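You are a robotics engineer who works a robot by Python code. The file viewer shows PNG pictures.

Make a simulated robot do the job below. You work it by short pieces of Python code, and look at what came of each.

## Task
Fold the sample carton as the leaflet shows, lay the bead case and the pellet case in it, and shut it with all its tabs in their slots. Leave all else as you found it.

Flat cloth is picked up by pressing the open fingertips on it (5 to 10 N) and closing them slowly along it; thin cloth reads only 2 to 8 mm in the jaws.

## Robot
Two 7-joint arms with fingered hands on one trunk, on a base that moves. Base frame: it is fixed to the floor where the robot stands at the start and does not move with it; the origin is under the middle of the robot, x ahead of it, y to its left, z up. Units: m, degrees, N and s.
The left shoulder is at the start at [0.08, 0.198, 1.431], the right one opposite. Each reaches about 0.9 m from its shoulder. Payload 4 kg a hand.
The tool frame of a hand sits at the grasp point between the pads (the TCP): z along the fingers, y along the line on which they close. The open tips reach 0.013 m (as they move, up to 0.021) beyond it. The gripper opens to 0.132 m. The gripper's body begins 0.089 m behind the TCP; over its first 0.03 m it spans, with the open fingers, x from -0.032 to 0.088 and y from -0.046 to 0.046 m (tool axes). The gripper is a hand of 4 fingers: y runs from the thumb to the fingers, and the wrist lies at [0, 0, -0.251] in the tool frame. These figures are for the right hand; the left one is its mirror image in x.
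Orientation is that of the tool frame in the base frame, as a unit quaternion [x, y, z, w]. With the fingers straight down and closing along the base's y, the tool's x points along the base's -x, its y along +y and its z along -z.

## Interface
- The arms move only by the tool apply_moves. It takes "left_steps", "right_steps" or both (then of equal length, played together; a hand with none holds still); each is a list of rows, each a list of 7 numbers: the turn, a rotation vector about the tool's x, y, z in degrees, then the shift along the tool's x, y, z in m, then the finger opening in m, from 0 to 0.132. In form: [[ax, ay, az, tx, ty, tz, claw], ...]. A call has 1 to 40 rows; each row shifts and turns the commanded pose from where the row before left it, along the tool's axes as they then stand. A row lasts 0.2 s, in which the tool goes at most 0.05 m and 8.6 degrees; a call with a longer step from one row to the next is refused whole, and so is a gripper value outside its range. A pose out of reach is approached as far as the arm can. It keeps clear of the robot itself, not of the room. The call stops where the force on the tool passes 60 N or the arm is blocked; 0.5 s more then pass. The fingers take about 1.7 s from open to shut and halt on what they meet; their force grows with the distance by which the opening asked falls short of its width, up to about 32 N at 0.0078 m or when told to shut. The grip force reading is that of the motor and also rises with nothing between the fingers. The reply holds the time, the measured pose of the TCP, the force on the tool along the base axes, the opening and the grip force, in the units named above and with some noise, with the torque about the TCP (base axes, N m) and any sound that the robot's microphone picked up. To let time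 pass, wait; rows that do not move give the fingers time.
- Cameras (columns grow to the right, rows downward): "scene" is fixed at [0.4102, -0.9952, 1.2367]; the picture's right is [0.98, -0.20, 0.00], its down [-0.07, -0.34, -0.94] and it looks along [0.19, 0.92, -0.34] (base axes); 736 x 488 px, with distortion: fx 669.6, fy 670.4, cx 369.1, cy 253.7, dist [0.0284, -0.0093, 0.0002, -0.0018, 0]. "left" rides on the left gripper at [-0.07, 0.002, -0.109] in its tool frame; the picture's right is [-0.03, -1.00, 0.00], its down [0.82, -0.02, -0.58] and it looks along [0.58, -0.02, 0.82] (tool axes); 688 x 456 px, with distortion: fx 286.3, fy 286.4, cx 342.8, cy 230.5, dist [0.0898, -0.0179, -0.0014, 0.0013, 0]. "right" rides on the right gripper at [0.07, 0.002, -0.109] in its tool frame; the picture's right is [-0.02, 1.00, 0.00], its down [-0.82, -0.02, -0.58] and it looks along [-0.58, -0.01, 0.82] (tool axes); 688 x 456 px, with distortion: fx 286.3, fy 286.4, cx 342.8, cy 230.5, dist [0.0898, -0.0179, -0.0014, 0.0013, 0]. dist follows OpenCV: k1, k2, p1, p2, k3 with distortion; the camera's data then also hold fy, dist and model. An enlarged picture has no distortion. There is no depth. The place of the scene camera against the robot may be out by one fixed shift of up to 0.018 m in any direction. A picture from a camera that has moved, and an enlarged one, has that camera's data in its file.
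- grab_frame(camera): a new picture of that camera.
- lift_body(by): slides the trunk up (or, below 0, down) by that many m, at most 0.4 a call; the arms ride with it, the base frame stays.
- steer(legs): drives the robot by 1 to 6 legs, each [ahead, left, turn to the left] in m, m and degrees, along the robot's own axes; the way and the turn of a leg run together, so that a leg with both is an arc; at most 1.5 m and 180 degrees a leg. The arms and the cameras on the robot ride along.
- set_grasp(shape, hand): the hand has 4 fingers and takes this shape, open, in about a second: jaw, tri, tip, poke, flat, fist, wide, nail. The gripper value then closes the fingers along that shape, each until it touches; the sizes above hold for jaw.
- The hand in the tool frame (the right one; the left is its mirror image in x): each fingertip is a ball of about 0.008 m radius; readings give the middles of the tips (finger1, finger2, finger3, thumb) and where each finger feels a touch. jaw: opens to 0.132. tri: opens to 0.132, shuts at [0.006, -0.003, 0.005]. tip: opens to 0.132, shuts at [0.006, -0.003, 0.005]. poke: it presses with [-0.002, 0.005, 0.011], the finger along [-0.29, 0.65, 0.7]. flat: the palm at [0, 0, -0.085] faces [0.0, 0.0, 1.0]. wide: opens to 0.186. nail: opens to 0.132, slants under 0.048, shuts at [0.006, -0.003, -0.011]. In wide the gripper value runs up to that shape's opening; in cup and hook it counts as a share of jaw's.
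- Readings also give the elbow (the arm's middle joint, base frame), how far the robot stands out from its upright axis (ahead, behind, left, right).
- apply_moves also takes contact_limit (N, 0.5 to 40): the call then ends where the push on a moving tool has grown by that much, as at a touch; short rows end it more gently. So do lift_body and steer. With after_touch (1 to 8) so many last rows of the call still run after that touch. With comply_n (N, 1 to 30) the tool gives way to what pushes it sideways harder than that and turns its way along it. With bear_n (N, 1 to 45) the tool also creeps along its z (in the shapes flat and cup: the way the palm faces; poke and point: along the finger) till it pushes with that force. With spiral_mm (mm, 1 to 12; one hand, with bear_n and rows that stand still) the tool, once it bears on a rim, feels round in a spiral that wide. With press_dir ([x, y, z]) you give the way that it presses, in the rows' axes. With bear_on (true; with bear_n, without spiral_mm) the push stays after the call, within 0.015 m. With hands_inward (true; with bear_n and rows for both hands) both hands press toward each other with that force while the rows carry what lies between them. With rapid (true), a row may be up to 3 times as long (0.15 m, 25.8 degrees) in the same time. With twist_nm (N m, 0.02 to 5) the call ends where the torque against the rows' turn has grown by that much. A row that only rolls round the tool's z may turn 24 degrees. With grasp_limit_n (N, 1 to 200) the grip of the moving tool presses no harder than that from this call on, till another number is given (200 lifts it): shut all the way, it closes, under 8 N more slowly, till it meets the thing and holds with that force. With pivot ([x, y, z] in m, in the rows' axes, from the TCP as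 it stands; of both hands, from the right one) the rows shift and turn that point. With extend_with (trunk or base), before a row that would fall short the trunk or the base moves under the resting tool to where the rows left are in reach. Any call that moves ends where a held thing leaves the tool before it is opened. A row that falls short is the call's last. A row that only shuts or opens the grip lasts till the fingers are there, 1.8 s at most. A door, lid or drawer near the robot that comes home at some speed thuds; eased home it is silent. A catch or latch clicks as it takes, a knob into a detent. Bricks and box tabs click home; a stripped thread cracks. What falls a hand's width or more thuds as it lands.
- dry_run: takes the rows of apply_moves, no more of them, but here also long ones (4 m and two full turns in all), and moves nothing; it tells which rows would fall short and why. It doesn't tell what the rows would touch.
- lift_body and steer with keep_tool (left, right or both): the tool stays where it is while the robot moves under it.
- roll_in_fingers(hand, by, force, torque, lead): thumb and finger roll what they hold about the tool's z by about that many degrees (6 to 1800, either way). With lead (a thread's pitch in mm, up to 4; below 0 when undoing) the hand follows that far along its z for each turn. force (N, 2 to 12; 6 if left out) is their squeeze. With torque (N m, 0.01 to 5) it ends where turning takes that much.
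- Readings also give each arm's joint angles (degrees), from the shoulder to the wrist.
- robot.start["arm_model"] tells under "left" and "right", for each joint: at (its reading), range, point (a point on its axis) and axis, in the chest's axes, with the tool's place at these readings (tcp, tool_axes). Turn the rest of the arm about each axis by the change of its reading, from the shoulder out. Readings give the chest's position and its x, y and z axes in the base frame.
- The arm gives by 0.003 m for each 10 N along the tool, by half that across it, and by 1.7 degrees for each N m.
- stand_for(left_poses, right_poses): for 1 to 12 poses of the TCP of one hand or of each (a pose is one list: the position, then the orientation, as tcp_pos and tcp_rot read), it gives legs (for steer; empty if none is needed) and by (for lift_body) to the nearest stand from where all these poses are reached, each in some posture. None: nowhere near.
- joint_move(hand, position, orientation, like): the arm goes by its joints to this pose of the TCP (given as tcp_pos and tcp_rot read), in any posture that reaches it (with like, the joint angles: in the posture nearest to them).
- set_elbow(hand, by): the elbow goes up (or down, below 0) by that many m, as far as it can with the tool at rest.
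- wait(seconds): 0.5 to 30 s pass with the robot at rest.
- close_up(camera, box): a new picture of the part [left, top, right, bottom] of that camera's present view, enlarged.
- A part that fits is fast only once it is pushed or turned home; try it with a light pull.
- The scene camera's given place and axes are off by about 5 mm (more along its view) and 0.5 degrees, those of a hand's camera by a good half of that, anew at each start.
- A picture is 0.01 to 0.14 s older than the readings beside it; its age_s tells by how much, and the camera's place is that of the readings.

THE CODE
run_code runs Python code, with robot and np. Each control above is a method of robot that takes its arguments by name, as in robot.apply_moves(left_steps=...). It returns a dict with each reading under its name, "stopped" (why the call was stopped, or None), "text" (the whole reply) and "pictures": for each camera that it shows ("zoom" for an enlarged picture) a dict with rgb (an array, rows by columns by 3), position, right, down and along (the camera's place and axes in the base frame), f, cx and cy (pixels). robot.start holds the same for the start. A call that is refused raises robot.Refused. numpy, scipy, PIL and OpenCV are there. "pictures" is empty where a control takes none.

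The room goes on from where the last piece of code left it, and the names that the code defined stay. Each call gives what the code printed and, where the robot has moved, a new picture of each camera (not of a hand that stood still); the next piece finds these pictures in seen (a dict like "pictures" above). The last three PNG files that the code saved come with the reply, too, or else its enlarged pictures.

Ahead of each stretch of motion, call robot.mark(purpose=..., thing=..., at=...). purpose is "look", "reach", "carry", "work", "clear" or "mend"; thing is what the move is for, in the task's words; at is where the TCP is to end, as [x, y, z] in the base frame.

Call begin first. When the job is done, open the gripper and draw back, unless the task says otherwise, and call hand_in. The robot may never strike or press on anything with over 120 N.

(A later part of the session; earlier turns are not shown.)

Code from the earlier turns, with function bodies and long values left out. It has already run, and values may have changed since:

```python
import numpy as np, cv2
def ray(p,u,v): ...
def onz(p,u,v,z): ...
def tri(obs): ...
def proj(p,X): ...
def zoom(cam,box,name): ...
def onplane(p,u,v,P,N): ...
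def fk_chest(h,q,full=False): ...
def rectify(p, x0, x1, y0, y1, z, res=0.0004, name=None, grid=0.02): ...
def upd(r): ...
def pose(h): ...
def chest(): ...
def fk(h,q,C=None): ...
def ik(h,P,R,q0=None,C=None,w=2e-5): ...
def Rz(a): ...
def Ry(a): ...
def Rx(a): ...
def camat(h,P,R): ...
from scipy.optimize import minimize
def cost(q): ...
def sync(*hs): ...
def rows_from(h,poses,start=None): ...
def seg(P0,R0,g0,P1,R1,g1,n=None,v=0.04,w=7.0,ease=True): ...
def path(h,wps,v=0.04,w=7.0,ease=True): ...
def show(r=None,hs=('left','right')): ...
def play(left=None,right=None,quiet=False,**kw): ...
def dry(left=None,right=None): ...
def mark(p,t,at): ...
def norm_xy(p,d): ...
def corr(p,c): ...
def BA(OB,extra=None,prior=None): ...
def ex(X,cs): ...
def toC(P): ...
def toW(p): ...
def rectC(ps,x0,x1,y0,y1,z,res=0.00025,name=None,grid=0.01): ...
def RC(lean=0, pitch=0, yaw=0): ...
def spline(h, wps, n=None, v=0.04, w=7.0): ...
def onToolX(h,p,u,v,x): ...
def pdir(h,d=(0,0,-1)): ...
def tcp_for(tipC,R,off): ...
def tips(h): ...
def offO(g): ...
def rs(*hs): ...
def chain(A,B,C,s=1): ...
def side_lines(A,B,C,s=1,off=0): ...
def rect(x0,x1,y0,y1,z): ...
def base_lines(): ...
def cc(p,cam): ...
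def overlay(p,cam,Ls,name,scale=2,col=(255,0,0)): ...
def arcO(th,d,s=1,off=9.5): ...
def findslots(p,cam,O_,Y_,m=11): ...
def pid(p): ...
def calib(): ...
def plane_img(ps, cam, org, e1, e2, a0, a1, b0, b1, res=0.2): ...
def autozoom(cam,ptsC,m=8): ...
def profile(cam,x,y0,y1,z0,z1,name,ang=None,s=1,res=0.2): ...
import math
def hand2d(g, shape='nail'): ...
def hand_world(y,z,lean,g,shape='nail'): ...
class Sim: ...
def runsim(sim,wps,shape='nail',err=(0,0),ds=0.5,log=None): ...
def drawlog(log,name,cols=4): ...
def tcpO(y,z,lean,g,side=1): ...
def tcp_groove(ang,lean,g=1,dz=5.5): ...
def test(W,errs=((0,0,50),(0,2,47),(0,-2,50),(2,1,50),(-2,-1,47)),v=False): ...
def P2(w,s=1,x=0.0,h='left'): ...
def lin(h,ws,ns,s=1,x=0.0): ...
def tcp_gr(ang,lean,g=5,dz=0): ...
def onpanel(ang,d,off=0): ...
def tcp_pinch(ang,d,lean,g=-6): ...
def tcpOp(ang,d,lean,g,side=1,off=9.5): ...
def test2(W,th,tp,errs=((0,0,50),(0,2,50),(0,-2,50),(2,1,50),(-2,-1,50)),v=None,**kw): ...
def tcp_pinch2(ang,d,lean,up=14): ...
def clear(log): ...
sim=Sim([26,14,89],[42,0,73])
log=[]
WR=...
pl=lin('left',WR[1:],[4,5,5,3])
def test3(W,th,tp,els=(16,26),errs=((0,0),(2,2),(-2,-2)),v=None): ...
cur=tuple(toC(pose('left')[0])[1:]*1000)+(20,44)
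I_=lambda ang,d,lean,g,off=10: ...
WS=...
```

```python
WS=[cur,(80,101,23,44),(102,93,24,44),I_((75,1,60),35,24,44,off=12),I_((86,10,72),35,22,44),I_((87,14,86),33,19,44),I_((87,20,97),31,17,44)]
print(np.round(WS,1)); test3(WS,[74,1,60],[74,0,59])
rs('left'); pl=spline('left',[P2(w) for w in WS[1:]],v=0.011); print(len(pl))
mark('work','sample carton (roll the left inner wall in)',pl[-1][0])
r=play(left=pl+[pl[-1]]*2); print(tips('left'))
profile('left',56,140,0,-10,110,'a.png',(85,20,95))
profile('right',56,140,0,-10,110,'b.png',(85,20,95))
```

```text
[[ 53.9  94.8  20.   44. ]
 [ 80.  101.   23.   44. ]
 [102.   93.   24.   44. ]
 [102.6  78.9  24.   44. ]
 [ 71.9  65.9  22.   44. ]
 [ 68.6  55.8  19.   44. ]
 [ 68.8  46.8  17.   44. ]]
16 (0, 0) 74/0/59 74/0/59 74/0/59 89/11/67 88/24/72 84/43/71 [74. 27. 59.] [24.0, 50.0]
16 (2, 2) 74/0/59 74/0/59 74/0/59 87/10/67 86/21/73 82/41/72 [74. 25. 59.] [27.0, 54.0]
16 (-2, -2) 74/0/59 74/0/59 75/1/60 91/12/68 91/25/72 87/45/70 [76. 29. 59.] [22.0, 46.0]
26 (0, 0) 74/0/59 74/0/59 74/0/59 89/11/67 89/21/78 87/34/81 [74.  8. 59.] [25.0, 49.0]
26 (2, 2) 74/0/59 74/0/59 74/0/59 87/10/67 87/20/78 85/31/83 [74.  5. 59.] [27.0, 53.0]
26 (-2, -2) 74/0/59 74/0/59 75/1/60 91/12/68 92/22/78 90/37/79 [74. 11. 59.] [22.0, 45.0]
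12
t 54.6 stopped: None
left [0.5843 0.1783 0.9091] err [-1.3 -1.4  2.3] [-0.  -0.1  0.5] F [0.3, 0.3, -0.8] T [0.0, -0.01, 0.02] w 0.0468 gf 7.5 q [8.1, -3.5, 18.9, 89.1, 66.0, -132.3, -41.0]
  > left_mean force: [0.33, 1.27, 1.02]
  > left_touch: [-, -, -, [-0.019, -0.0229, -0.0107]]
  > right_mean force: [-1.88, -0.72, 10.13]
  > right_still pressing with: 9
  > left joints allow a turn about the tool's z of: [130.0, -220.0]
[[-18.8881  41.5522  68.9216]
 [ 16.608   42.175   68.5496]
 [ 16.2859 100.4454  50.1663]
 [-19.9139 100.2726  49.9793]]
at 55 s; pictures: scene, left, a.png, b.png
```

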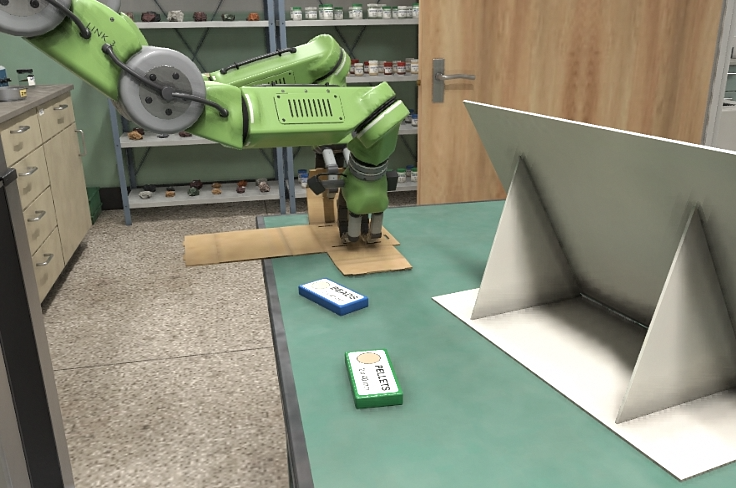

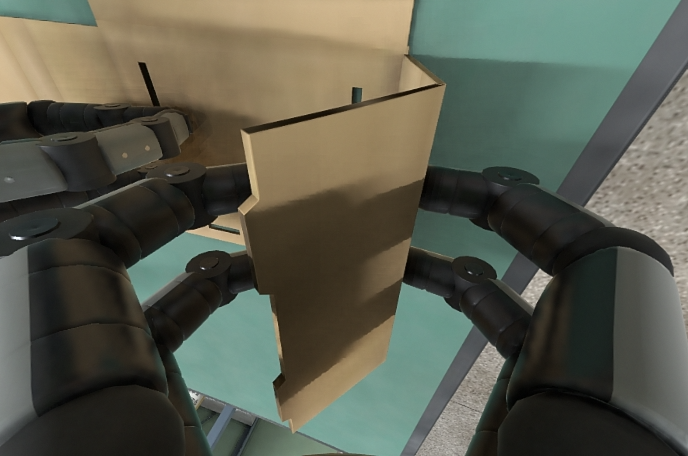

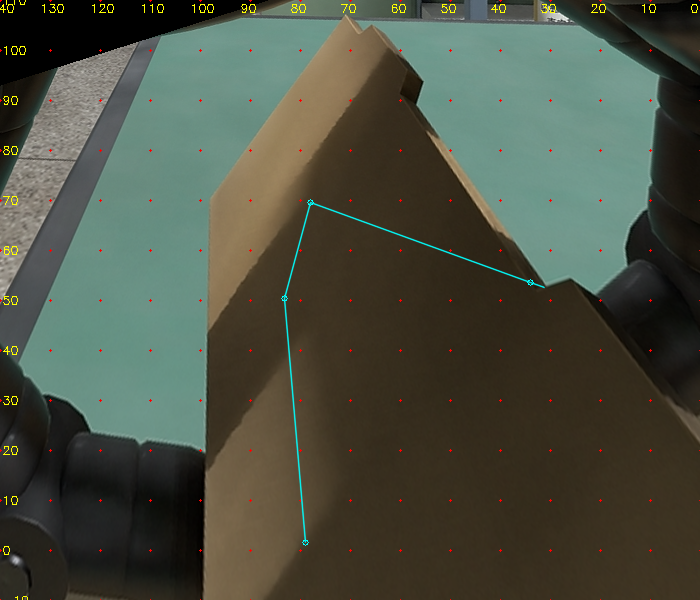

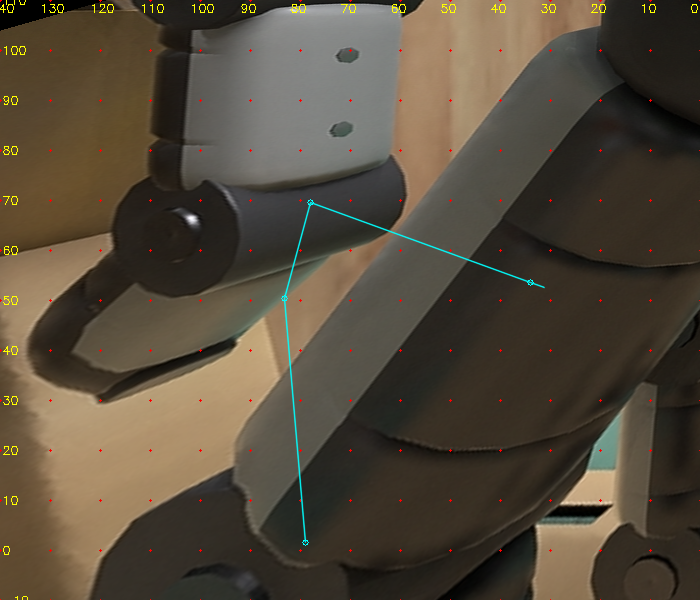

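```python
def tI(y,z,lean,g=44): return tcpO(y,z,lean,g,side=-1)
WX=[tI(66,80,18,42),tI(74,108,24,42),tI(82,128,30,42)]
print(np.round(WX,1))
rs('left'); pl=spline('left',[P2(w) for w in WX],v=0.014); print(len(pl))
mark('mend','sample carton (left inner wall)',pl[-1][0])
r=play(left=pl); print(tips('left'))
profile('left',56,150,10,-10,130,'a.png',(60,-5,55))
profile('right',56,150,10,-10,130,'b.png',(60,-5,55))
```

```text
[[ 90.2  60.6  18.   42. ]
 [ 96.   86.2  24.   42. ]
 [101.6 104.   30.   42. ]]
6
t 56.3 stopped: None
left [0.5848 0.2135 0.9629] err [ 1.3  1.1 -1.1] [ 0.2 -0.1  0.2] F [0.2, 0.1, -0.5] T [-0.02, 0.0, 0.02] w 0.0402 gf 0.0 q [20.9, -4.8, 29.8, 83.0, 94.0, -150.8, -33.0]
  > right_still pressing with: 9
  > left joints allow a turn about the tool's z of: [150.0, -240.0]
[[-16.0923  82.8852 127.04  ]
 [ 19.7089  83.0476 126.4049]
 [ 19.6155 133.7498  97.8273]
 [-17.1801 132.4174  97.6301]]
at 56 s; pictures: scene, left, a.png, b.png
```

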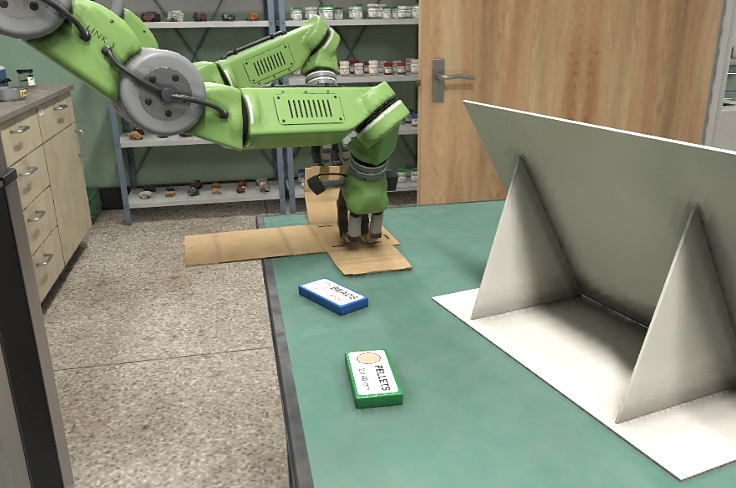

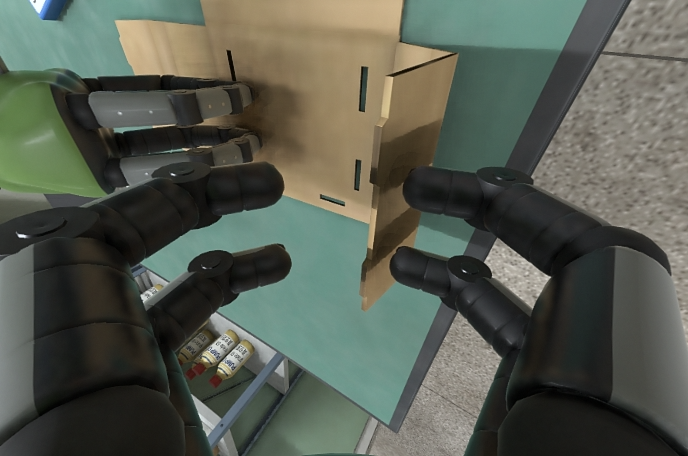

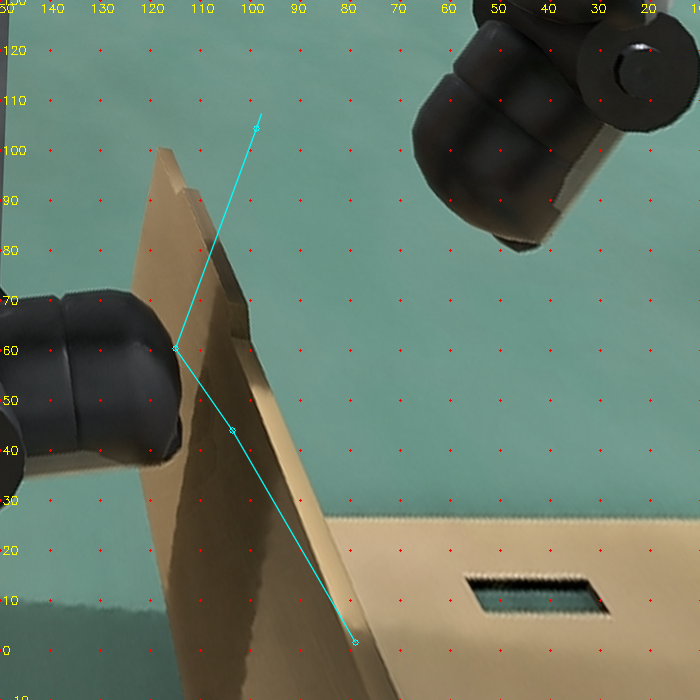

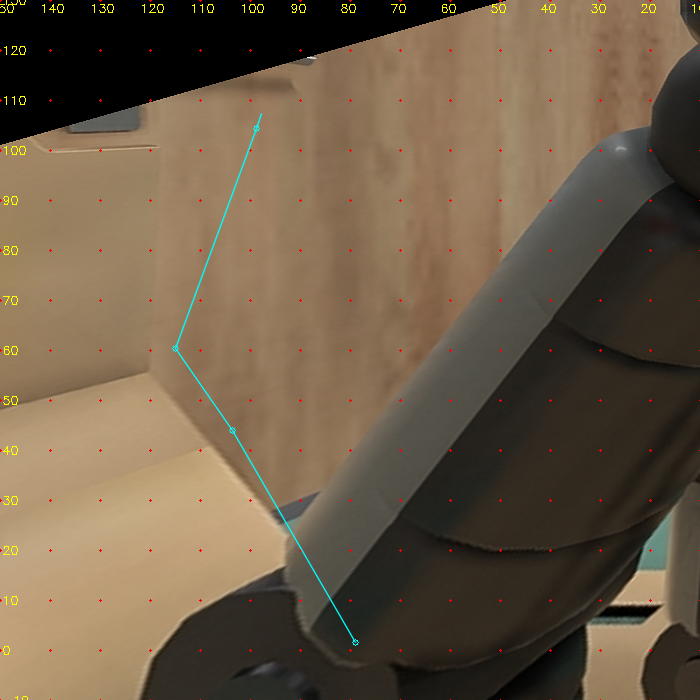

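```python
import re,inspect
class Sim2(Sim):
    def __init__(s,th,tp,el=(43,16,44),My=(65,65,65),**kw):
        Sim.__init__(s,th,tp,**kw); s.Mv=np.array(My,float); s.kv=s.Mv/np.radians(el)
    def step(s,c):
        if s.c is None: s.c=c
        F0,tip0=s.frames(s.th); cand=[]
        for j,(p,e,L_) in enumerate(F0):
            nn=np.array([-e[1],e[0]]); r=c[:,:2]-p; u=r@e; v=r@nn
            du=u-np.clip(u,0,L_); dv=v-np.clip(v,-1.5,1.5); d=np.hypot(du,dv)-c[:,2]
            for i in np.nonzero(d<4)[0]:
                ro=s.c[i,:2]-p; uo=ro@e; vo=ro@nn; q=np.array([np.clip(uo,0,L_),np.clip(vo,-1.5,1.5)])
                w=p+q[0]*e+q[1]*nn; nrm=s.c[i,:2]-w; nrm/=np.linalg.norm(nrm)+1e-9
                cand.append((j,int(i),q,w,np.array([-nrm[1],nrm[0]])))
        def hub(x,k,m):
            ax=abs(x); return 0.5*k*x*x if k*ax<=m else m*ax-0.5*m*m/k
        def E(th,out=None):
            F,tip=s.frames(th); en=sum(hub(th[i]-s.tp[i],s.kv[i],s.Mv[i]) for i in range(3))+15*np.sum((th-s.th)**2)
            for j,i,q,w,tg in cand:
                p,e,L_=F[j]; rx,ry=c[i,0]-p[0],c[i,1]-p[1]; u=rx*e[0]+ry*e[1]; v=-rx*e[1]+ry*e[0]
                pen=c[i,2]-math.hypot(u-min(max(u,0),L_),v-min(max(v,-1.5),1.5))
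                if pen>0: en+=0.5*s.kc*pen*pen
                wx=p[0]+q[0]*e[0]-q[1]*e[1]; wy=p[1]+q[0]*e[1]+q[1]*e[0]
                sl=(wx-w[0]-c[i,0]+s.c[i,0])*tg[0]+(wy-w[1]-c[i,1]+s.c[i,1])*tg[1]+s.ft.get((j,i),0)
                m=s.mu*s.N.get((j,i),0)
                if m>0: en+=hub(sl,s.kc,m)
                if out is not None: out[(j,i)]=(max(0,pen)*s.kc,float(np.clip(sl,-m/s.kc,m/s.kc)))
            fl=-0.5 if (s.slot and 58.4<tip0[0]<60.4) else 3+1.5*abs(F[2][1][0])
            pen=fl-tip[1]
            if pen>0: en+=0.5*20*pen*pen
            sl=tip[0]-tip0[0]+s.ft.get('b',0); m=s.mu*s.N.get('b',0)
            if m>0: en+=hub(sl,20,m)
            if out is not None: out['b']=(max(0,pen)*20,float(np.clip(sl,-m/20,m/20)))
            return en
        th=s.th
        for it in range(2):
            th=minimize(lambda x:E(s.th+x*0.01),(th-s.th)*100,method='BFGS',options={'gtol':1e-3}).x*0.01+s.th
            out={};E(th,out); s.N={k:0.5*v[0]+0.5*s.N.get(k,v[0]) for k,v in out.items()}
        s.ft={k:v[1] for k,v in out.items()}; s.th=th; s.c=c
        lim=s.Mv/s.kv; s.tp=th-np.clip(th-s.tp,-lim,lim)
        s.con={k:round(float(v[0]),1) for k,v in out.items() if v[0]>0.05}
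def test4(W,th,tp,cases=(((43,16,44),(65,65,65),(0,0)),((43,16,44),(65,65,65),(2,2)),((43,16,44),(65,65,65),(-2,-2)),((43,44,44),(65,130,65),(0,0)),((43,25,44),(65,65,65),(0,0))),v=None):
    for n_,(el,My,er) in enumerate(cases):
        sim=Sim2(th,tp,el=el,My=My); log=[]
        res=runsim(sim,W,err=er,log=log,ds=0.8)
        print(el[1],My[1],er,' '.join('%d/%d/%d'%tuple(x[0]) for x in res),res[-1][1],res[-1][2])
        if v and n_==0: drawlog(log,v,4); print(clear(log))
def IO(ang,d,lean,off=9.5,yo=88.5):
    p=onpanel(ang,d,off); sep=(yo-p[0])/math.cos(math.radians(lean)); return tI(p[0],p[1],lean,sep-16)
cur=tuple(toC(pose('left')[0])[1:]*1000)+(30,42)
WT=[cur,tI(115,122,33,42),tI(134,112,35,42),I_((52,0,43),32,35,42,off=14),I_((70,5,55),34,32,42,off=10.5),I_((86,10,68),34,26,42,off=10.5),I_((92,18,80),33,19,42,off=10.5),IO((91,42,86),31,12,10.5),IO((90,65,87),30,5,10),IO((90,82,87),29,0),IO((90,88,90),28,-3)]
print(np.round(WT,1)); test4(WT,[52,0,43],[52,0,43],v='a.png')
```

```text
[[102.6 102.9  30.   42. ]
 [133.3  97.   33.   42. ]
 [151.4  86.4  35.   42. ]
 [150.1  63.3  35.   42. ]
 [105.9  75.   32.   42. ]
 [ 71.8  67.1  26.   42. ]
 [ 60.   54.   19.   42. ]
 [ 58.9  37.2  12.   39.9]
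 [ 62.3  24.    5.   34.7]
 [ 66.4  15.6   0.   28.2]
 [ 69.1  13.6  -3.   24. ]]
16 65 (0, 0) 52/0/43 52/0/43 44/3/56 72/4/50 92/9/60 100/15/76 91/51/74 90/77/71 88/90/75 86/88/85 [53.0, 3.0] {(0, 0): 6.1, (2, 8): 5.6, 'b': 3.6}
[135, 149, 141, 99, 60, 38, 29, 19, 21, 24]
16 65 (2, 2) 52/0/43 52/0/43 53/1/45 70/4/50 89/9/61 96/15/77 87/51/75 86/75/74 85/94/72 83/92/81 [54.0, 3.0] {(0, 0): 5.5, (2, 8): 5.4, 'b': 3.3}
16 65 (-2, -2) 52/0/43 52/0/43 42/4/60 74/4/51 95/9/59 104/15/75 97/53/72 93/78/71 92/85/79 91/83/89 [53.0, 3.0] {(0, 0): 6.7, (2, 8): 5.4, 'b': 3.7}
44 130 (0, 0) 52/0/43 52/0/43 44/3/55 71/5/50 91/12/58 98/19/72 102/29/97 90/21/124 89/17/139 89/15/145 [58.0, 23.0] {(0, 0): 2.4, (2, 8): 1.2}
25 65 (0, 0) 52/0/43 52/0/43 44/4/55 71/6/49 90/13/57 98/21/71 90/49/77 89/75/74 88/90/76 87/88/85 [53.0, 3.0] {(0, 0): 5.9, (2, 8): 5.2, 'b': 3.2}
at 56 s; pictures: a.png
```

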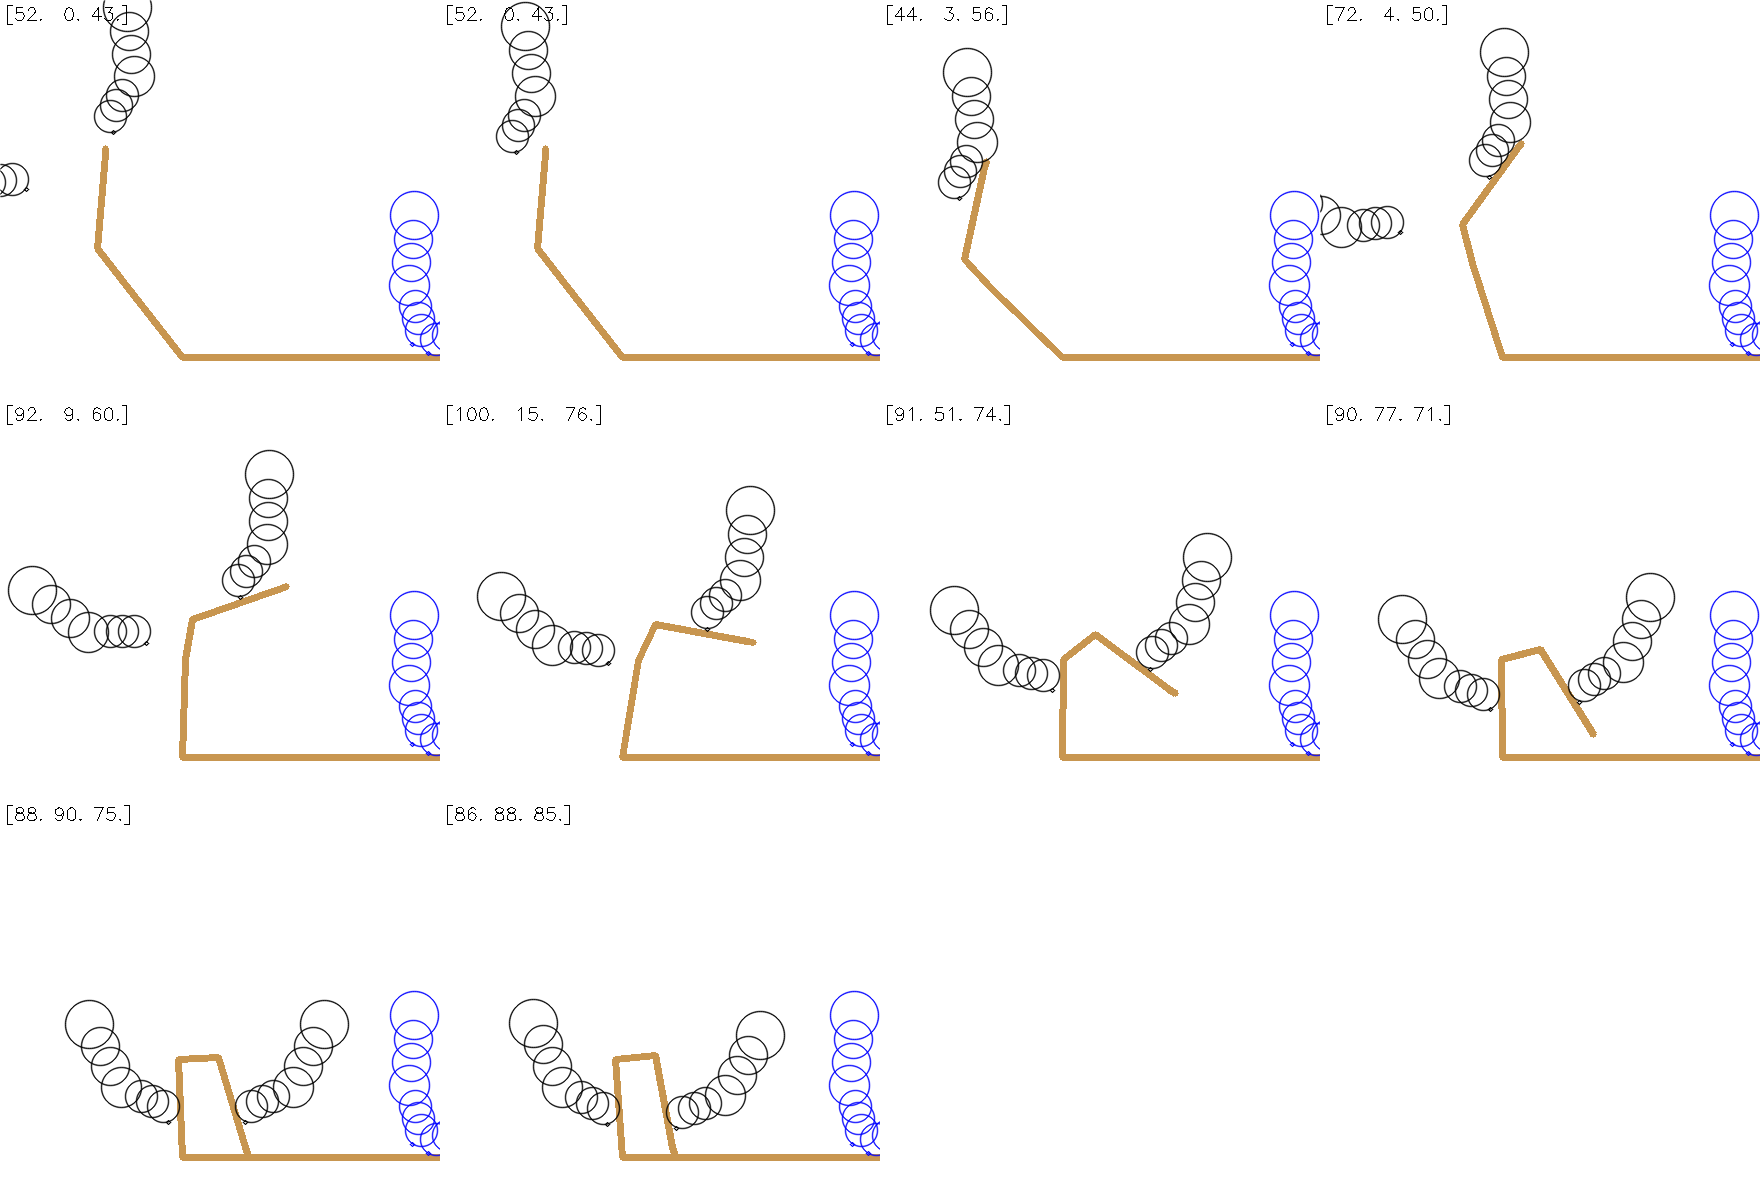

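```python
WT=[cur,tI(115,122,33,42),tI(136,113,35,42),I_((52,0,43),37,35,42,off=18),I_((70,5,52),37,32,42,off=10.5),I_((88,10,62),36,26,42,off=10.5),I_((93,17,78),34,19,42,off=10.5),IO((91,42,80),32,12,10.5)]
print(np.round(WT,1)); test4(WT,[52,0,43],[52,0,43])
rs('left'); pl=spline('left',[P2(w) for w in WT[1:]],v=0.012); print(len(pl))
mark('work','sample carton (roll the left inner wall in)',pl[-1][0])
r=play(left=pl+[pl[-1]]*2); print(tips('left'))
profile('left',56,130,-10,-10,110,'a.png',(91,45,78))
profile('left',-56,130,-10,-10,110,'b.png',(91,45,78))
z=zoom('scene',[275,160,405,260],'c.png')
```

```text
[[102.6 102.9  30.   42. ]
 [133.3  97.   33.   42. ]
 [153.4  87.4  35.   42. ]
 [153.6  68.7  35.   42. ]
 [105.8  78.   32.   42. ]
 [ 68.9  69.9  26.   42. ]
 [ 58.3  55.1  19.   42. ]
 [ 57.9  39.7  12.   41.8]]
16 65 (0, 0) 52/0/43 52/0/43 52/0/43 71/4/50 92/8/57 98/15/76 96/45/72 [16.0, 36.0] {(2, 8): 1.6, (2, 9): 4.8}
16 65 (2, 2) 52/0/43 52/0/43 52/0/43 69/4/50 89/8/59 94/15/77 92/44/73 [20.0, 40.0] {(2, 8): 1.5, (2, 9): 4.8}
16 65 (-2, -2) 52/0/43 52/0/43 53/1/45 73/4/50 95/8/57 102/14/75 95/45/75 [19.0, 34.0] {(2, 9): 1.4}
44 130 (0, 0) 52/0/43 52/0/43 52/0/43 70/5/50 91/11/57 96/19/72 98/27/92 [21.0, 36.0] {(2, 9): 2.0}
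25 65 (0, 0) 52/0/43 52/0/43 52/0/43 70/6/50 90/12/56 95/21/71 95/46/72 [17.0, 36.0] {(2, 8): 1.6, (2, 9): 4.8}
17
t 60.2 stopped: None
left [0.5844 0.1674 0.8991] err [-1.9 -1.4 -0.6] [ 0.1 -0.4  0.4] F [-0.1, -0.6, 2.4] T [-0.05, 0.0, 0.0] w 0.0422 gf 0.1 q [3.3, -4.7, 20.5, 88.5, 59.3, -129.9, -39.4]
  > left_mean force: [0.17, -0.94, 1.85]
  > left_touch: [[-0.018, 0.025, -0.0035], [0.0183, 0.0266, -0.0022], -, -]
  > right_mean force: [-1.15, 0.56, 9.09]
  > right_still pressing with: 9
  > left joints allow a turn about the tool's z of: [130.0, -220.0]
[[-19.5377  29.4951  56.16  ]
 [ 16.5616  29.8159  56.1756]
 [ 16.0152  87.9241  43.8658]
 [-20.7718  86.5313  43.1517]]
at 60 s; pictures: scene, left, a.png, b.png, c.png
```

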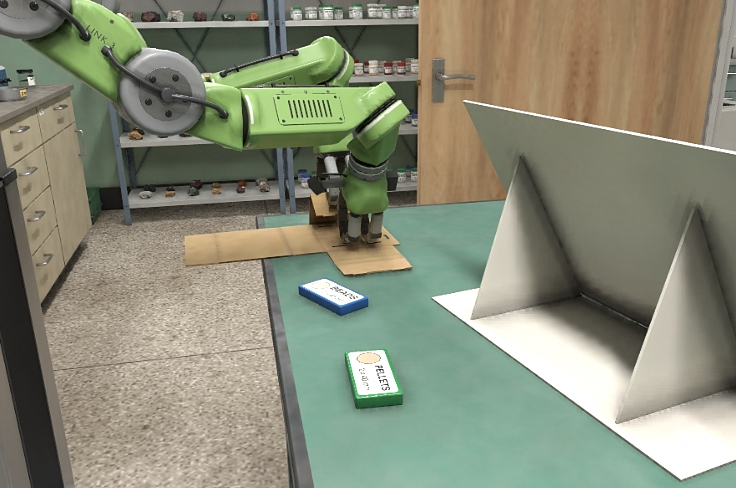

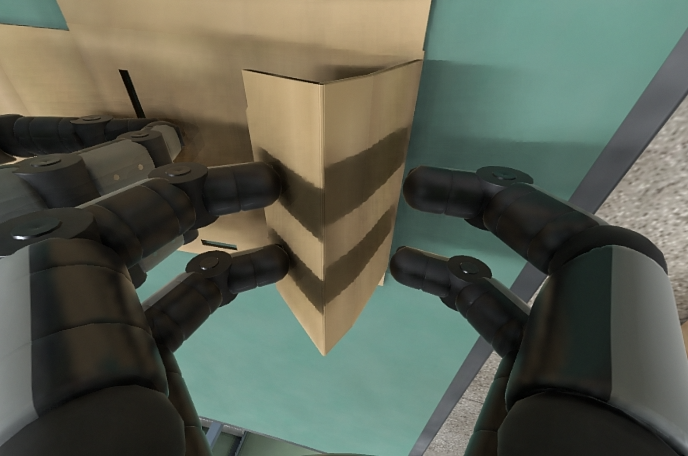

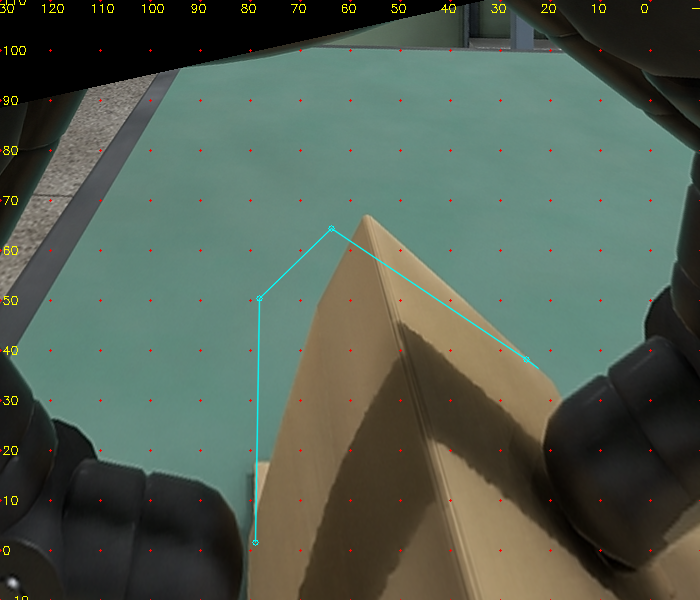

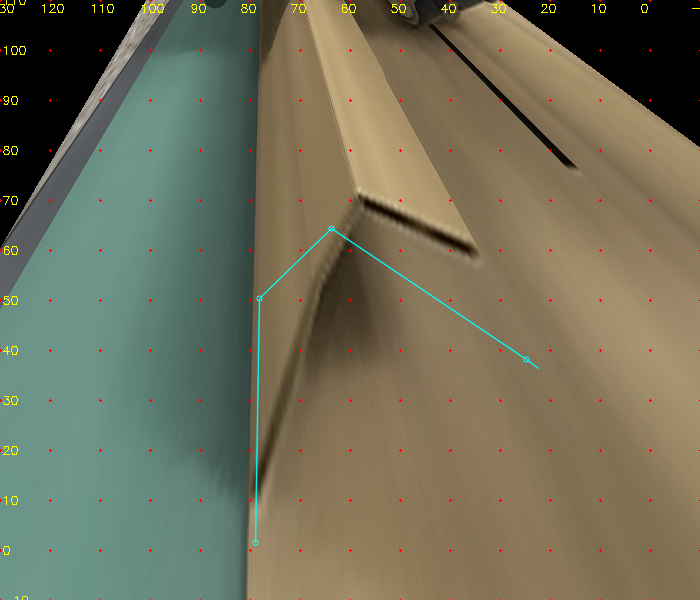

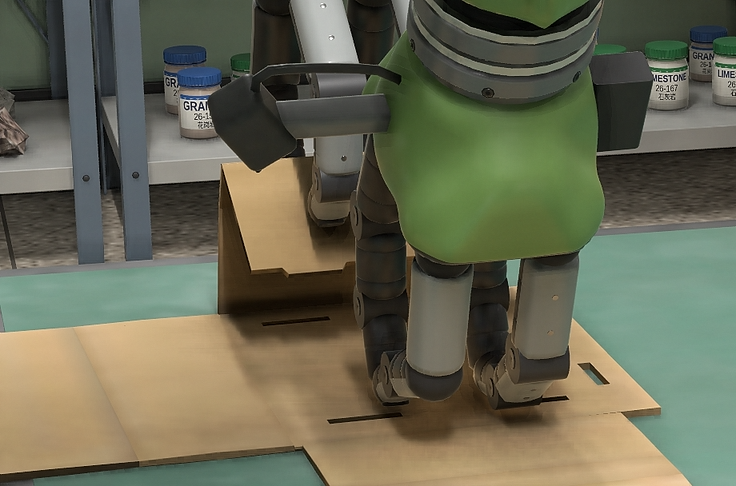

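```python
cur=tuple(toC(pose('left')[0])[1:]*1000)+(12,42)
CASES=(((46,18,50),(55,75,55),(0,0)),((46,25,50),(55,105,55),(0,0)),((46,25,50),(55,105,55),(2,2)),((46,25,50),(55,105,55),(-2,-2)),((46,18,50),(45,75,55),(1,-1)))
for d0,A0 in((9,102),(5,102),(5,108)):
    WU=[cur,I_((104,13,100),20,12,42,off=10),I_((A0,13,98),d0,12,42,off=10),I_((A0,35,95),d0,12,42,off=10),I_((A0-3,60,90),d0+3,10,42,off=10)]
    print(d0,A0,np.round(WU,1).tolist()); test4(WU,[106,13,102],[62,0,52],cases=CASES,v='a.png' if (d0,A0)==(5,102) else None)
```

```text
9 102 [[56.7, 39.1, 12.0, 42.0], [62.2, 46.0, 12.0, 42.0], [73.4, 54.3, 12.0, 42.0], [66.8, 45.3, 12.0, 42.0], [65.7, 33.6, 10.0, 42.0]]
18 75 (0, 0) 85/8/107 73/9/105 80/12/109 86/12/121 [41.0, 39.0] {(2, 9): 1.1}
25 105 (0, 0) 85/1/114 73/8/106 80/11/110 86/12/121 [41.0, 38.0] {(2, 9): 1.1}
25 105 (2, 2) 97/13/99 86/12/98 93/13/105 90/13/121 [38.0, 35.0] {(2, 8): 0.1, (2, 9): 1.2}
25 105 (-2, -2) 87/0/52 76/1/52 81/0/52 81/0/52 [56.0, 106.0] {(0, 0): 0.6}
18 75 (1, -1) 98/13/103 86/12/102 95/13/109 92/13/123 [39.0, 33.0] {(2, 8): 0.8, (2, 9): 0.6}
5 102 [[56.7, 39.1, 12.0, 42.0], [62.2, 46.0, 12.0, 42.0], [76.8, 56.4, 12.0, 42.0], [69.3, 48.5, 12.0, 42.0], [67.1, 37.3, 10.0, 42.0]]
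18 75 (0, 0) 85/8/107 70/9/104 77/11/108 84/12/118 [41.0, 42.0] {(2, 8): 1.3, (2, 9): 4.8}
[33, 49, 41, 32]
25 105 (0, 0) 85/1/114 71/8/105 78/10/108 84/12/118 [41.0, 42.0] {(2, 8): 1.3, (2, 9): 4.8}
25 105 (2, 2) 97/13/99 83/11/97 90/13/103 92/13/118 [35.0, 36.0] {(2, 8): 0.1, (2, 9): 1.4}
25 105 (-2, -2) 87/0/52 74/1/52 79/0/52 80/0/52 [58.0, 107.0] {(0, 0): 0.5}
18 75 (1, -1) 98/13/103 83/11/102 91/13/107 93/13/121 [37.0, 33.0] {(2, 8): 0.7, (2, 9): 0.8}
5 108 [[56.7, 39.1, 12.0, 42.0], [62.2, 46.0, 12.0, 42.0], [69.5, 53.1, 12.0, 42.0], [62.8, 44.4, 12.0, 42.0], [61.9, 33.0, 10.0, 42.0]]
18 75 (0, 0) 85/8/107 77/9/104 84/11/108 89/13/118 [37.0, 38.0] {(2, 9): 1.1}
25 105 (0, 0) 85/1/114 77/8/105 84/10/108 89/12/118 [37.0, 38.0] {(2, 9): 1.1}
25 105 (2, 2) 97/13/99 89/12/96 97/14/102 94/13/117 [34.0, 34.0] {(2, 8): 0.3, (2, 9): 1.0}
25 105 (-2, -2) 87/0/52 80/1/52 86/0/52 87/0/52 [46.0, 103.0] {(0, 0): 0.8}
18 75 (1, -1) 98/13/103 90/12/101 98/13/106 96/13/120 [34.0, 31.0] {(2, 8): 1.1, (2, 9): 0.4}
at 60 s; pictures: a.png
```

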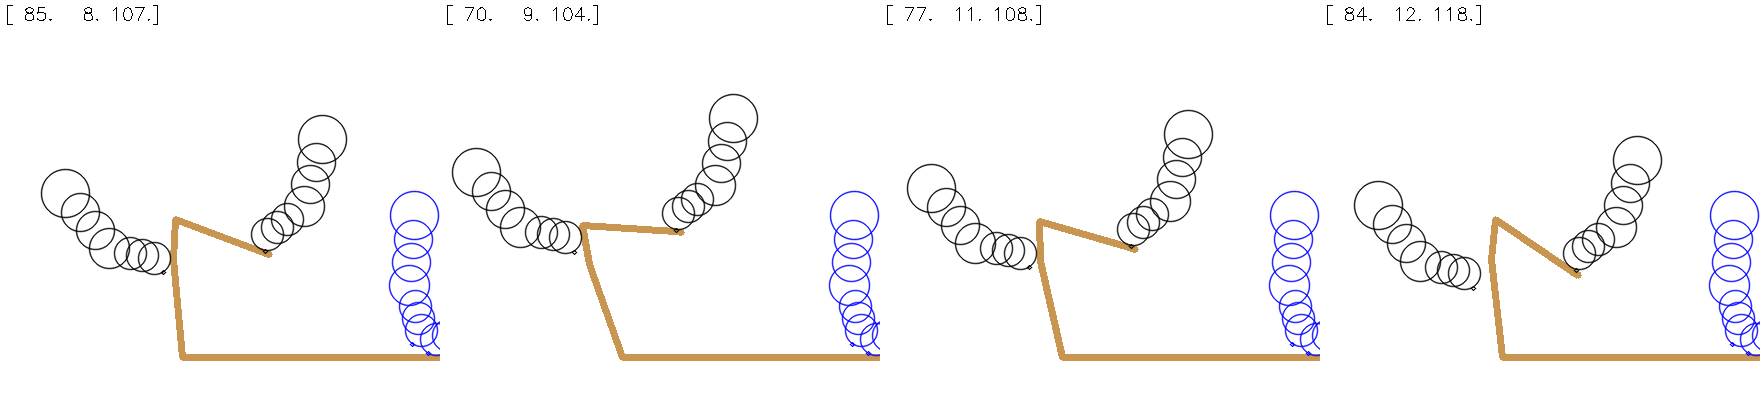

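```python
def two(I,Oo):
    I=np.array(I,float);Oo=np.array(Oo,float); d=Oo-I; lean=-math.degrees(math.atan2(d[1],d[0])); return tI(I[0],I[1],lean,np.hypot(*d)-16)
def wallpt(A,z,off=9.5):
    a=math.radians(A); return (79+(z-1.5)/math.tan(a)+off/math.sin(a),z)
for d0,A0 in((9,104),(6,104)):
    WU=[cur,two(onpanel((105,12,101),32,10),wallpt(105,46)),two(onpanel((A0,10,101),20,10),wallpt(A0,48)),two(onpanel((A0,10,101),d0,10),wallpt(A0,52)),
        two(onpanel((A0,35,96),d0,10),wallpt(A0,48,13)),two(onpanel((A0-4,60,90),d0+3,10),wallpt(A0-4,42,12))]
    print(d0,A0,np.round(WU,1).tolist()); test4(WU,[106,13,102],[62,0,52],cases=CASES,v='a.png' if (d0,A0)==(6,104) else None)
```

```text
9 104 [[56.7, 39.1, 12.0, 42.0], [49.5, 39.6, 9.8, 35.8], [53.0, 45.8, 21.7, 27.4], [55.4, 51.8, 31.2, 19.4], [56.6, 43.7, 16.6, 27.9], [59.5, 34.5, 8.4, 30.3]]
18 75 (0, 0) 105/0/52 103/-10/48 104/-15/26 99/-3/50 96/-3/52 [32.0, 99.0] {(0, 0): 1.0}
25 105 (0, 0) 105/0/52 103/-10/48 104/-13/23 99/-1/47 96/0/52 [29.0, 97.0] {(0, 0): 1.0}
25 105 (2, 2) 107/14/98 101/6/101 101/3/97 105/17/104 93/13/121 [37.0, 33.0] {(0, 0): 0.2, (2, 8): 0.5, (2, 9): 1.0}
25 105 (-2, -2) 88/3/52 87/1/52 88/-2/52 83/3/52 79/1/52 [59.0, 107.0] {(0, 0): 20.1, (0, 2): 32.0, (0, 3): 13.4, (1, 2): 0.6, (1, 3): 4.5}
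18 75 (1, -1) 104/7/108 103/5/107 103/0/107 105/15/110 95/12/123 [37.0, 31.0] {(0, 0): 0.2, (2, 8): 1.2, (2, 9): 0.3}
6 104 [[56.7, 39.1, 12.0, 42.0], [49.5, 39.6, 9.8, 35.8], [53.0, 45.8, 21.7, 27.4], [55.8, 53.1, 35.8, 18.3], [56.8, 45.2, 20.4, 27.1], [59.3, 36.0, 12.0, 29.8]]
18 75 (0, 0) 105/0/52 103/-10/48 104/-14/19 99/-5/45 96/-3/52 [32.0, 99.0] {(0, 0): 1.0}
[20, 37, 55, 40, 32]
25 105 (0, 0) 105/0/52 103/-10/48 104/-12/17 99/-3/42 96/0/52 [29.0, 97.0] {(0, 0): 1.0}
25 105 (2, 2) 107/14/98 101/6/101 102/2/94 105/18/101 93/13/118 [35.0, 34.0] {(0, 0): 0.1, (2, 8): 0.8, (2, 9): 0.8}
25 105 (-2, -2) 88/3/52 87/1/52 88/-3/51 83/2/52 78/0/52 [60.0, 107.0] {(0, 0): 18.6, (0, 2): 32.0, (0, 3): 13.8, (1, 3): 2.9}
18 75 (1, -1) 104/7/108 103/5/107 103/-2/106 105/16/108 95/13/121 [36.0, 32.0] {(0, 0): 0.1, (2, 8): 1.6, (2, 9): 0.1}
at 60 s; pictures: a.png
```

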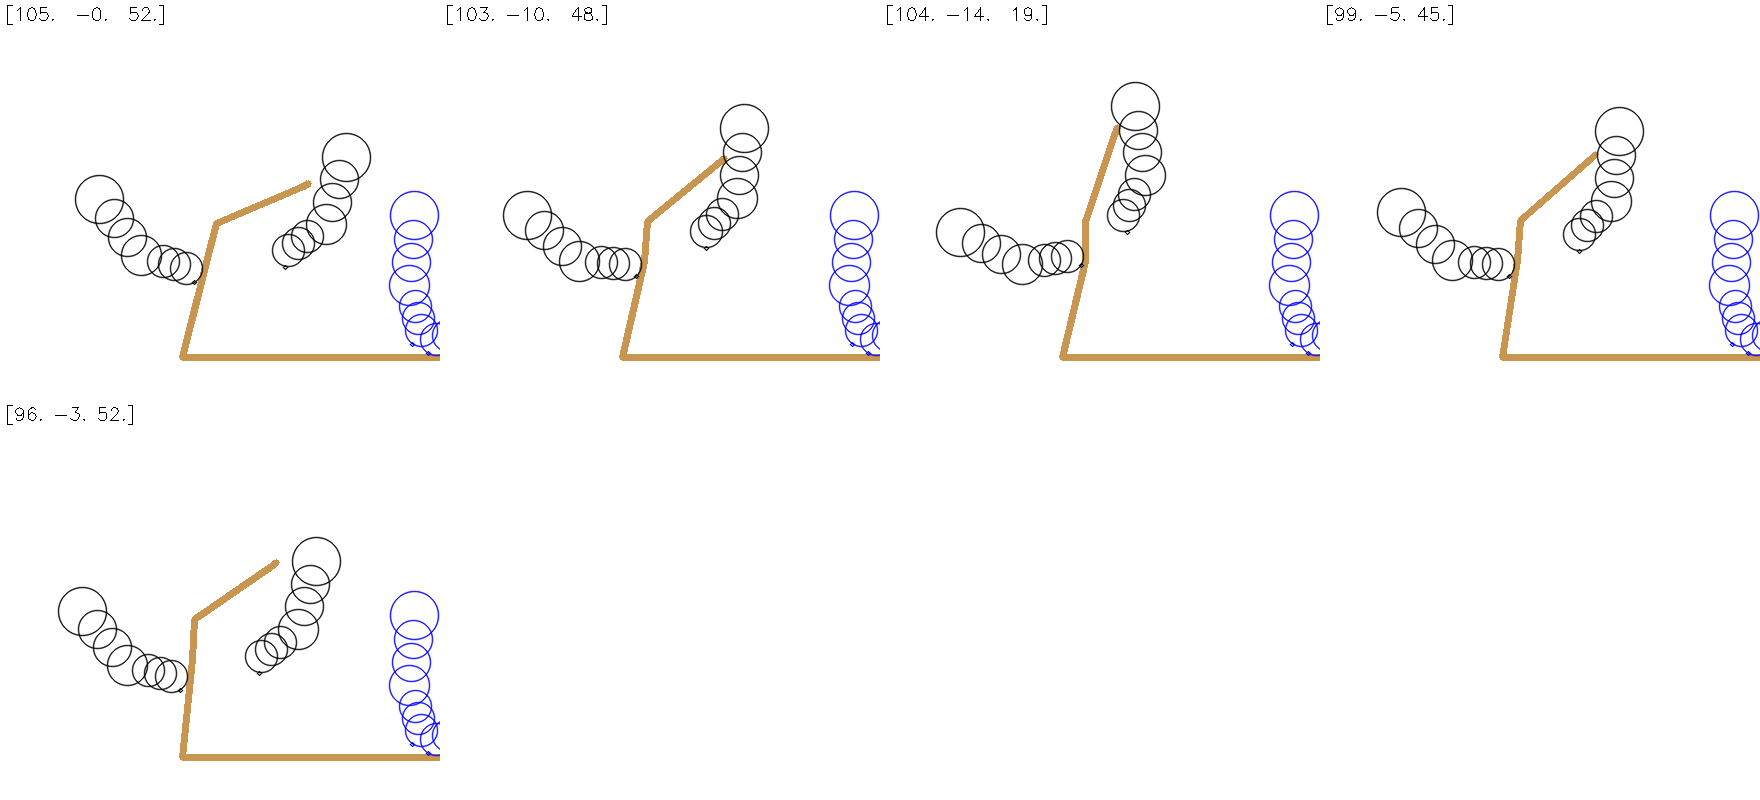

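```python
import copy,os
print(os.cpu_count())
def init(el,My):
    sim=Sim2([52,0,43],[52,0,43],el=el,My=My); res=runsim(sim,WT[3:-1]+[cur],ds=0.8); return sim,res[-1]
INIT=[]
for el,My in(((43,18,44),(60,75,55)),((43,25,44),(60,105,55)),((43,32,44),(55,135,50))):
    sm,rr=init(el,My); print(rr); INIT.append(sm)
def test5(W,inits,errs=((0,0),(1.5,1.5),(-1.5,-1.5),(1.5,-1.5)),v=None):
    for k,s0 in enumerate(inits):
        for er in errs:
            sim=copy.deepcopy(s0); log=[]
            Wk=[W[0]]+[(w[0]+er[0],w[1]+er[1],w[2],w[3]) for w in W[1:]]
            res=runsim(sim,Wk,log=log,ds=0.8)
            print(int(sim.Mv[1]),er,' '.join('%d/%d/%d'%tuple(x[0]) for x in res),res[-1][1],res[-1][2])
            if v and k==1 and er==(0,0): drawlog(log,v,4); print(clear(log))
for d0,A0 in((0,103),):
    WU=[cur,two(onpanel((105,12,101),33,10),wallpt(105,44)),two(onpanel((A0,8,101),18,10),wallpt(A0,48)),two(onpanel((A0,6,101),d0,10),wallpt(A0,52)),
        two(onpanel((A0+3,22,96),d0,8.5),wallpt(A0,50,13)),two(onpanel((A0+3,45,92),d0,9),wallpt(A0,46,14)),two(onpanel((A0-3,68,90),d0+3,9.5),wallpt(A0-3,42,12))]
    print(d0,A0,np.round(WU,1).tolist()); test5(WU,INIT,v='a.png')
```

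```text
2
([102.0, 15.0, 102.0], [21.0, 36.0], {(2, 9): 1.6})
([102.0, 15.0, 102.0], [21.0, 36.0], {(2, 9): 1.6})
([103.0, 13.0, 103.0], [21.0, 35.0], {(2, 9): 1.5})
0 103 [[56.7, 39.1, 12.0, 42.0], [49.2, 38.3, 11.0, 37.4], [54.2, 47.6, 26.5, 26.2], [58.3, 57.4, 50.3, 16.3], [58.5, 50.8, 31.2, 23.6], [57.6, 43.9, 20.8, 30.1], [59.8, 36.8, 14.3, 28.4]]
75 (0, 0) 107/14/98 103/5/101 104/-1/83 106/18/89 106/45/74 96/50/91 [30.0, 20.0] {(0, 0): 0.9, (2, 8): 2.5}
75 (1.5, 1.5) 105/14/98 101/6/100 102/2/75 104/15/88 104/41/77 94/47/92 [30.0, 23.0] {(0, 0): 0.7, (2, 8): 2.4}
75 (-1.5, -1.5) 109/14/98 105/4/103 104/-5/94 106/18/92 107/46/74 98/50/92 [30.0, 17.0] {(0, 0): 1.1, (2, 8): 2.7}
75 (1.5, -1.5) 106/15/101 101/4/107 101/-6/101 102/18/99 99/35/91 94/36/107 [35.0, 24.0] {(0, 0): 0.9, (2, 8): 2.3}
105 (0, 0) 107/14/98 103/5/101 104/-1/83 106/18/89 107/40/82 96/40/99 [31.0, 23.0] {(0, 0): 0.8, (2, 8): 2.6}
[20, 43, 70, 52, 40, 37]
105 (1.5, 1.5) 105/14/98 101/6/100 102/2/75 105/15/88 106/35/87 94/37/101 [32.0, 26.0] {(0, 0): 0.5, (2, 8): 2.5}
105 (-1.5, -1.5) 109/14/98 105/4/103 104/-5/94 106/18/92 108/38/86 99/34/105 [32.0, 22.0] {(0, 0): 0.8, (2, 8): 2.6}
105 (1.5, -1.5) 106/15/101 101/4/107 101/-6/101 102/18/99 102/17/108 94/12/123 [37.0, 31.0] {(0, 0): 0.6, (2, 8): 1.8}
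135 (0, 0) 108/12/99 103/4/102 104/-1/83 106/17/91 108/37/87 96/23/113 [33.0, 28.0] {(0, 0): 0.5, (2, 8): 1.9}
135 (1.5, 1.5) 106/12/99 101/5/100 102/2/76 105/14/90 108/25/99 94/12/120 [35.0, 34.0] {(0, 0): 0.3, (2, 8): 1.4, (2, 9): 0.3}
135 (-1.5, -1.5) 110/12/99 105/4/103 105/-5/94 106/16/94 110/21/105 99/11/122 [34.0, 30.0] {(0, 0): 0.5, (2, 8): 1.7}
135 (1.5, -1.5) 108/13/102 101/4/108 101/-6/101 102/17/101 102/14/110 94/11/124 [38.0, 32.0] {(0, 0): 0.5, (2, 8): 1.6}
at 60 s; pictures: a.png
```

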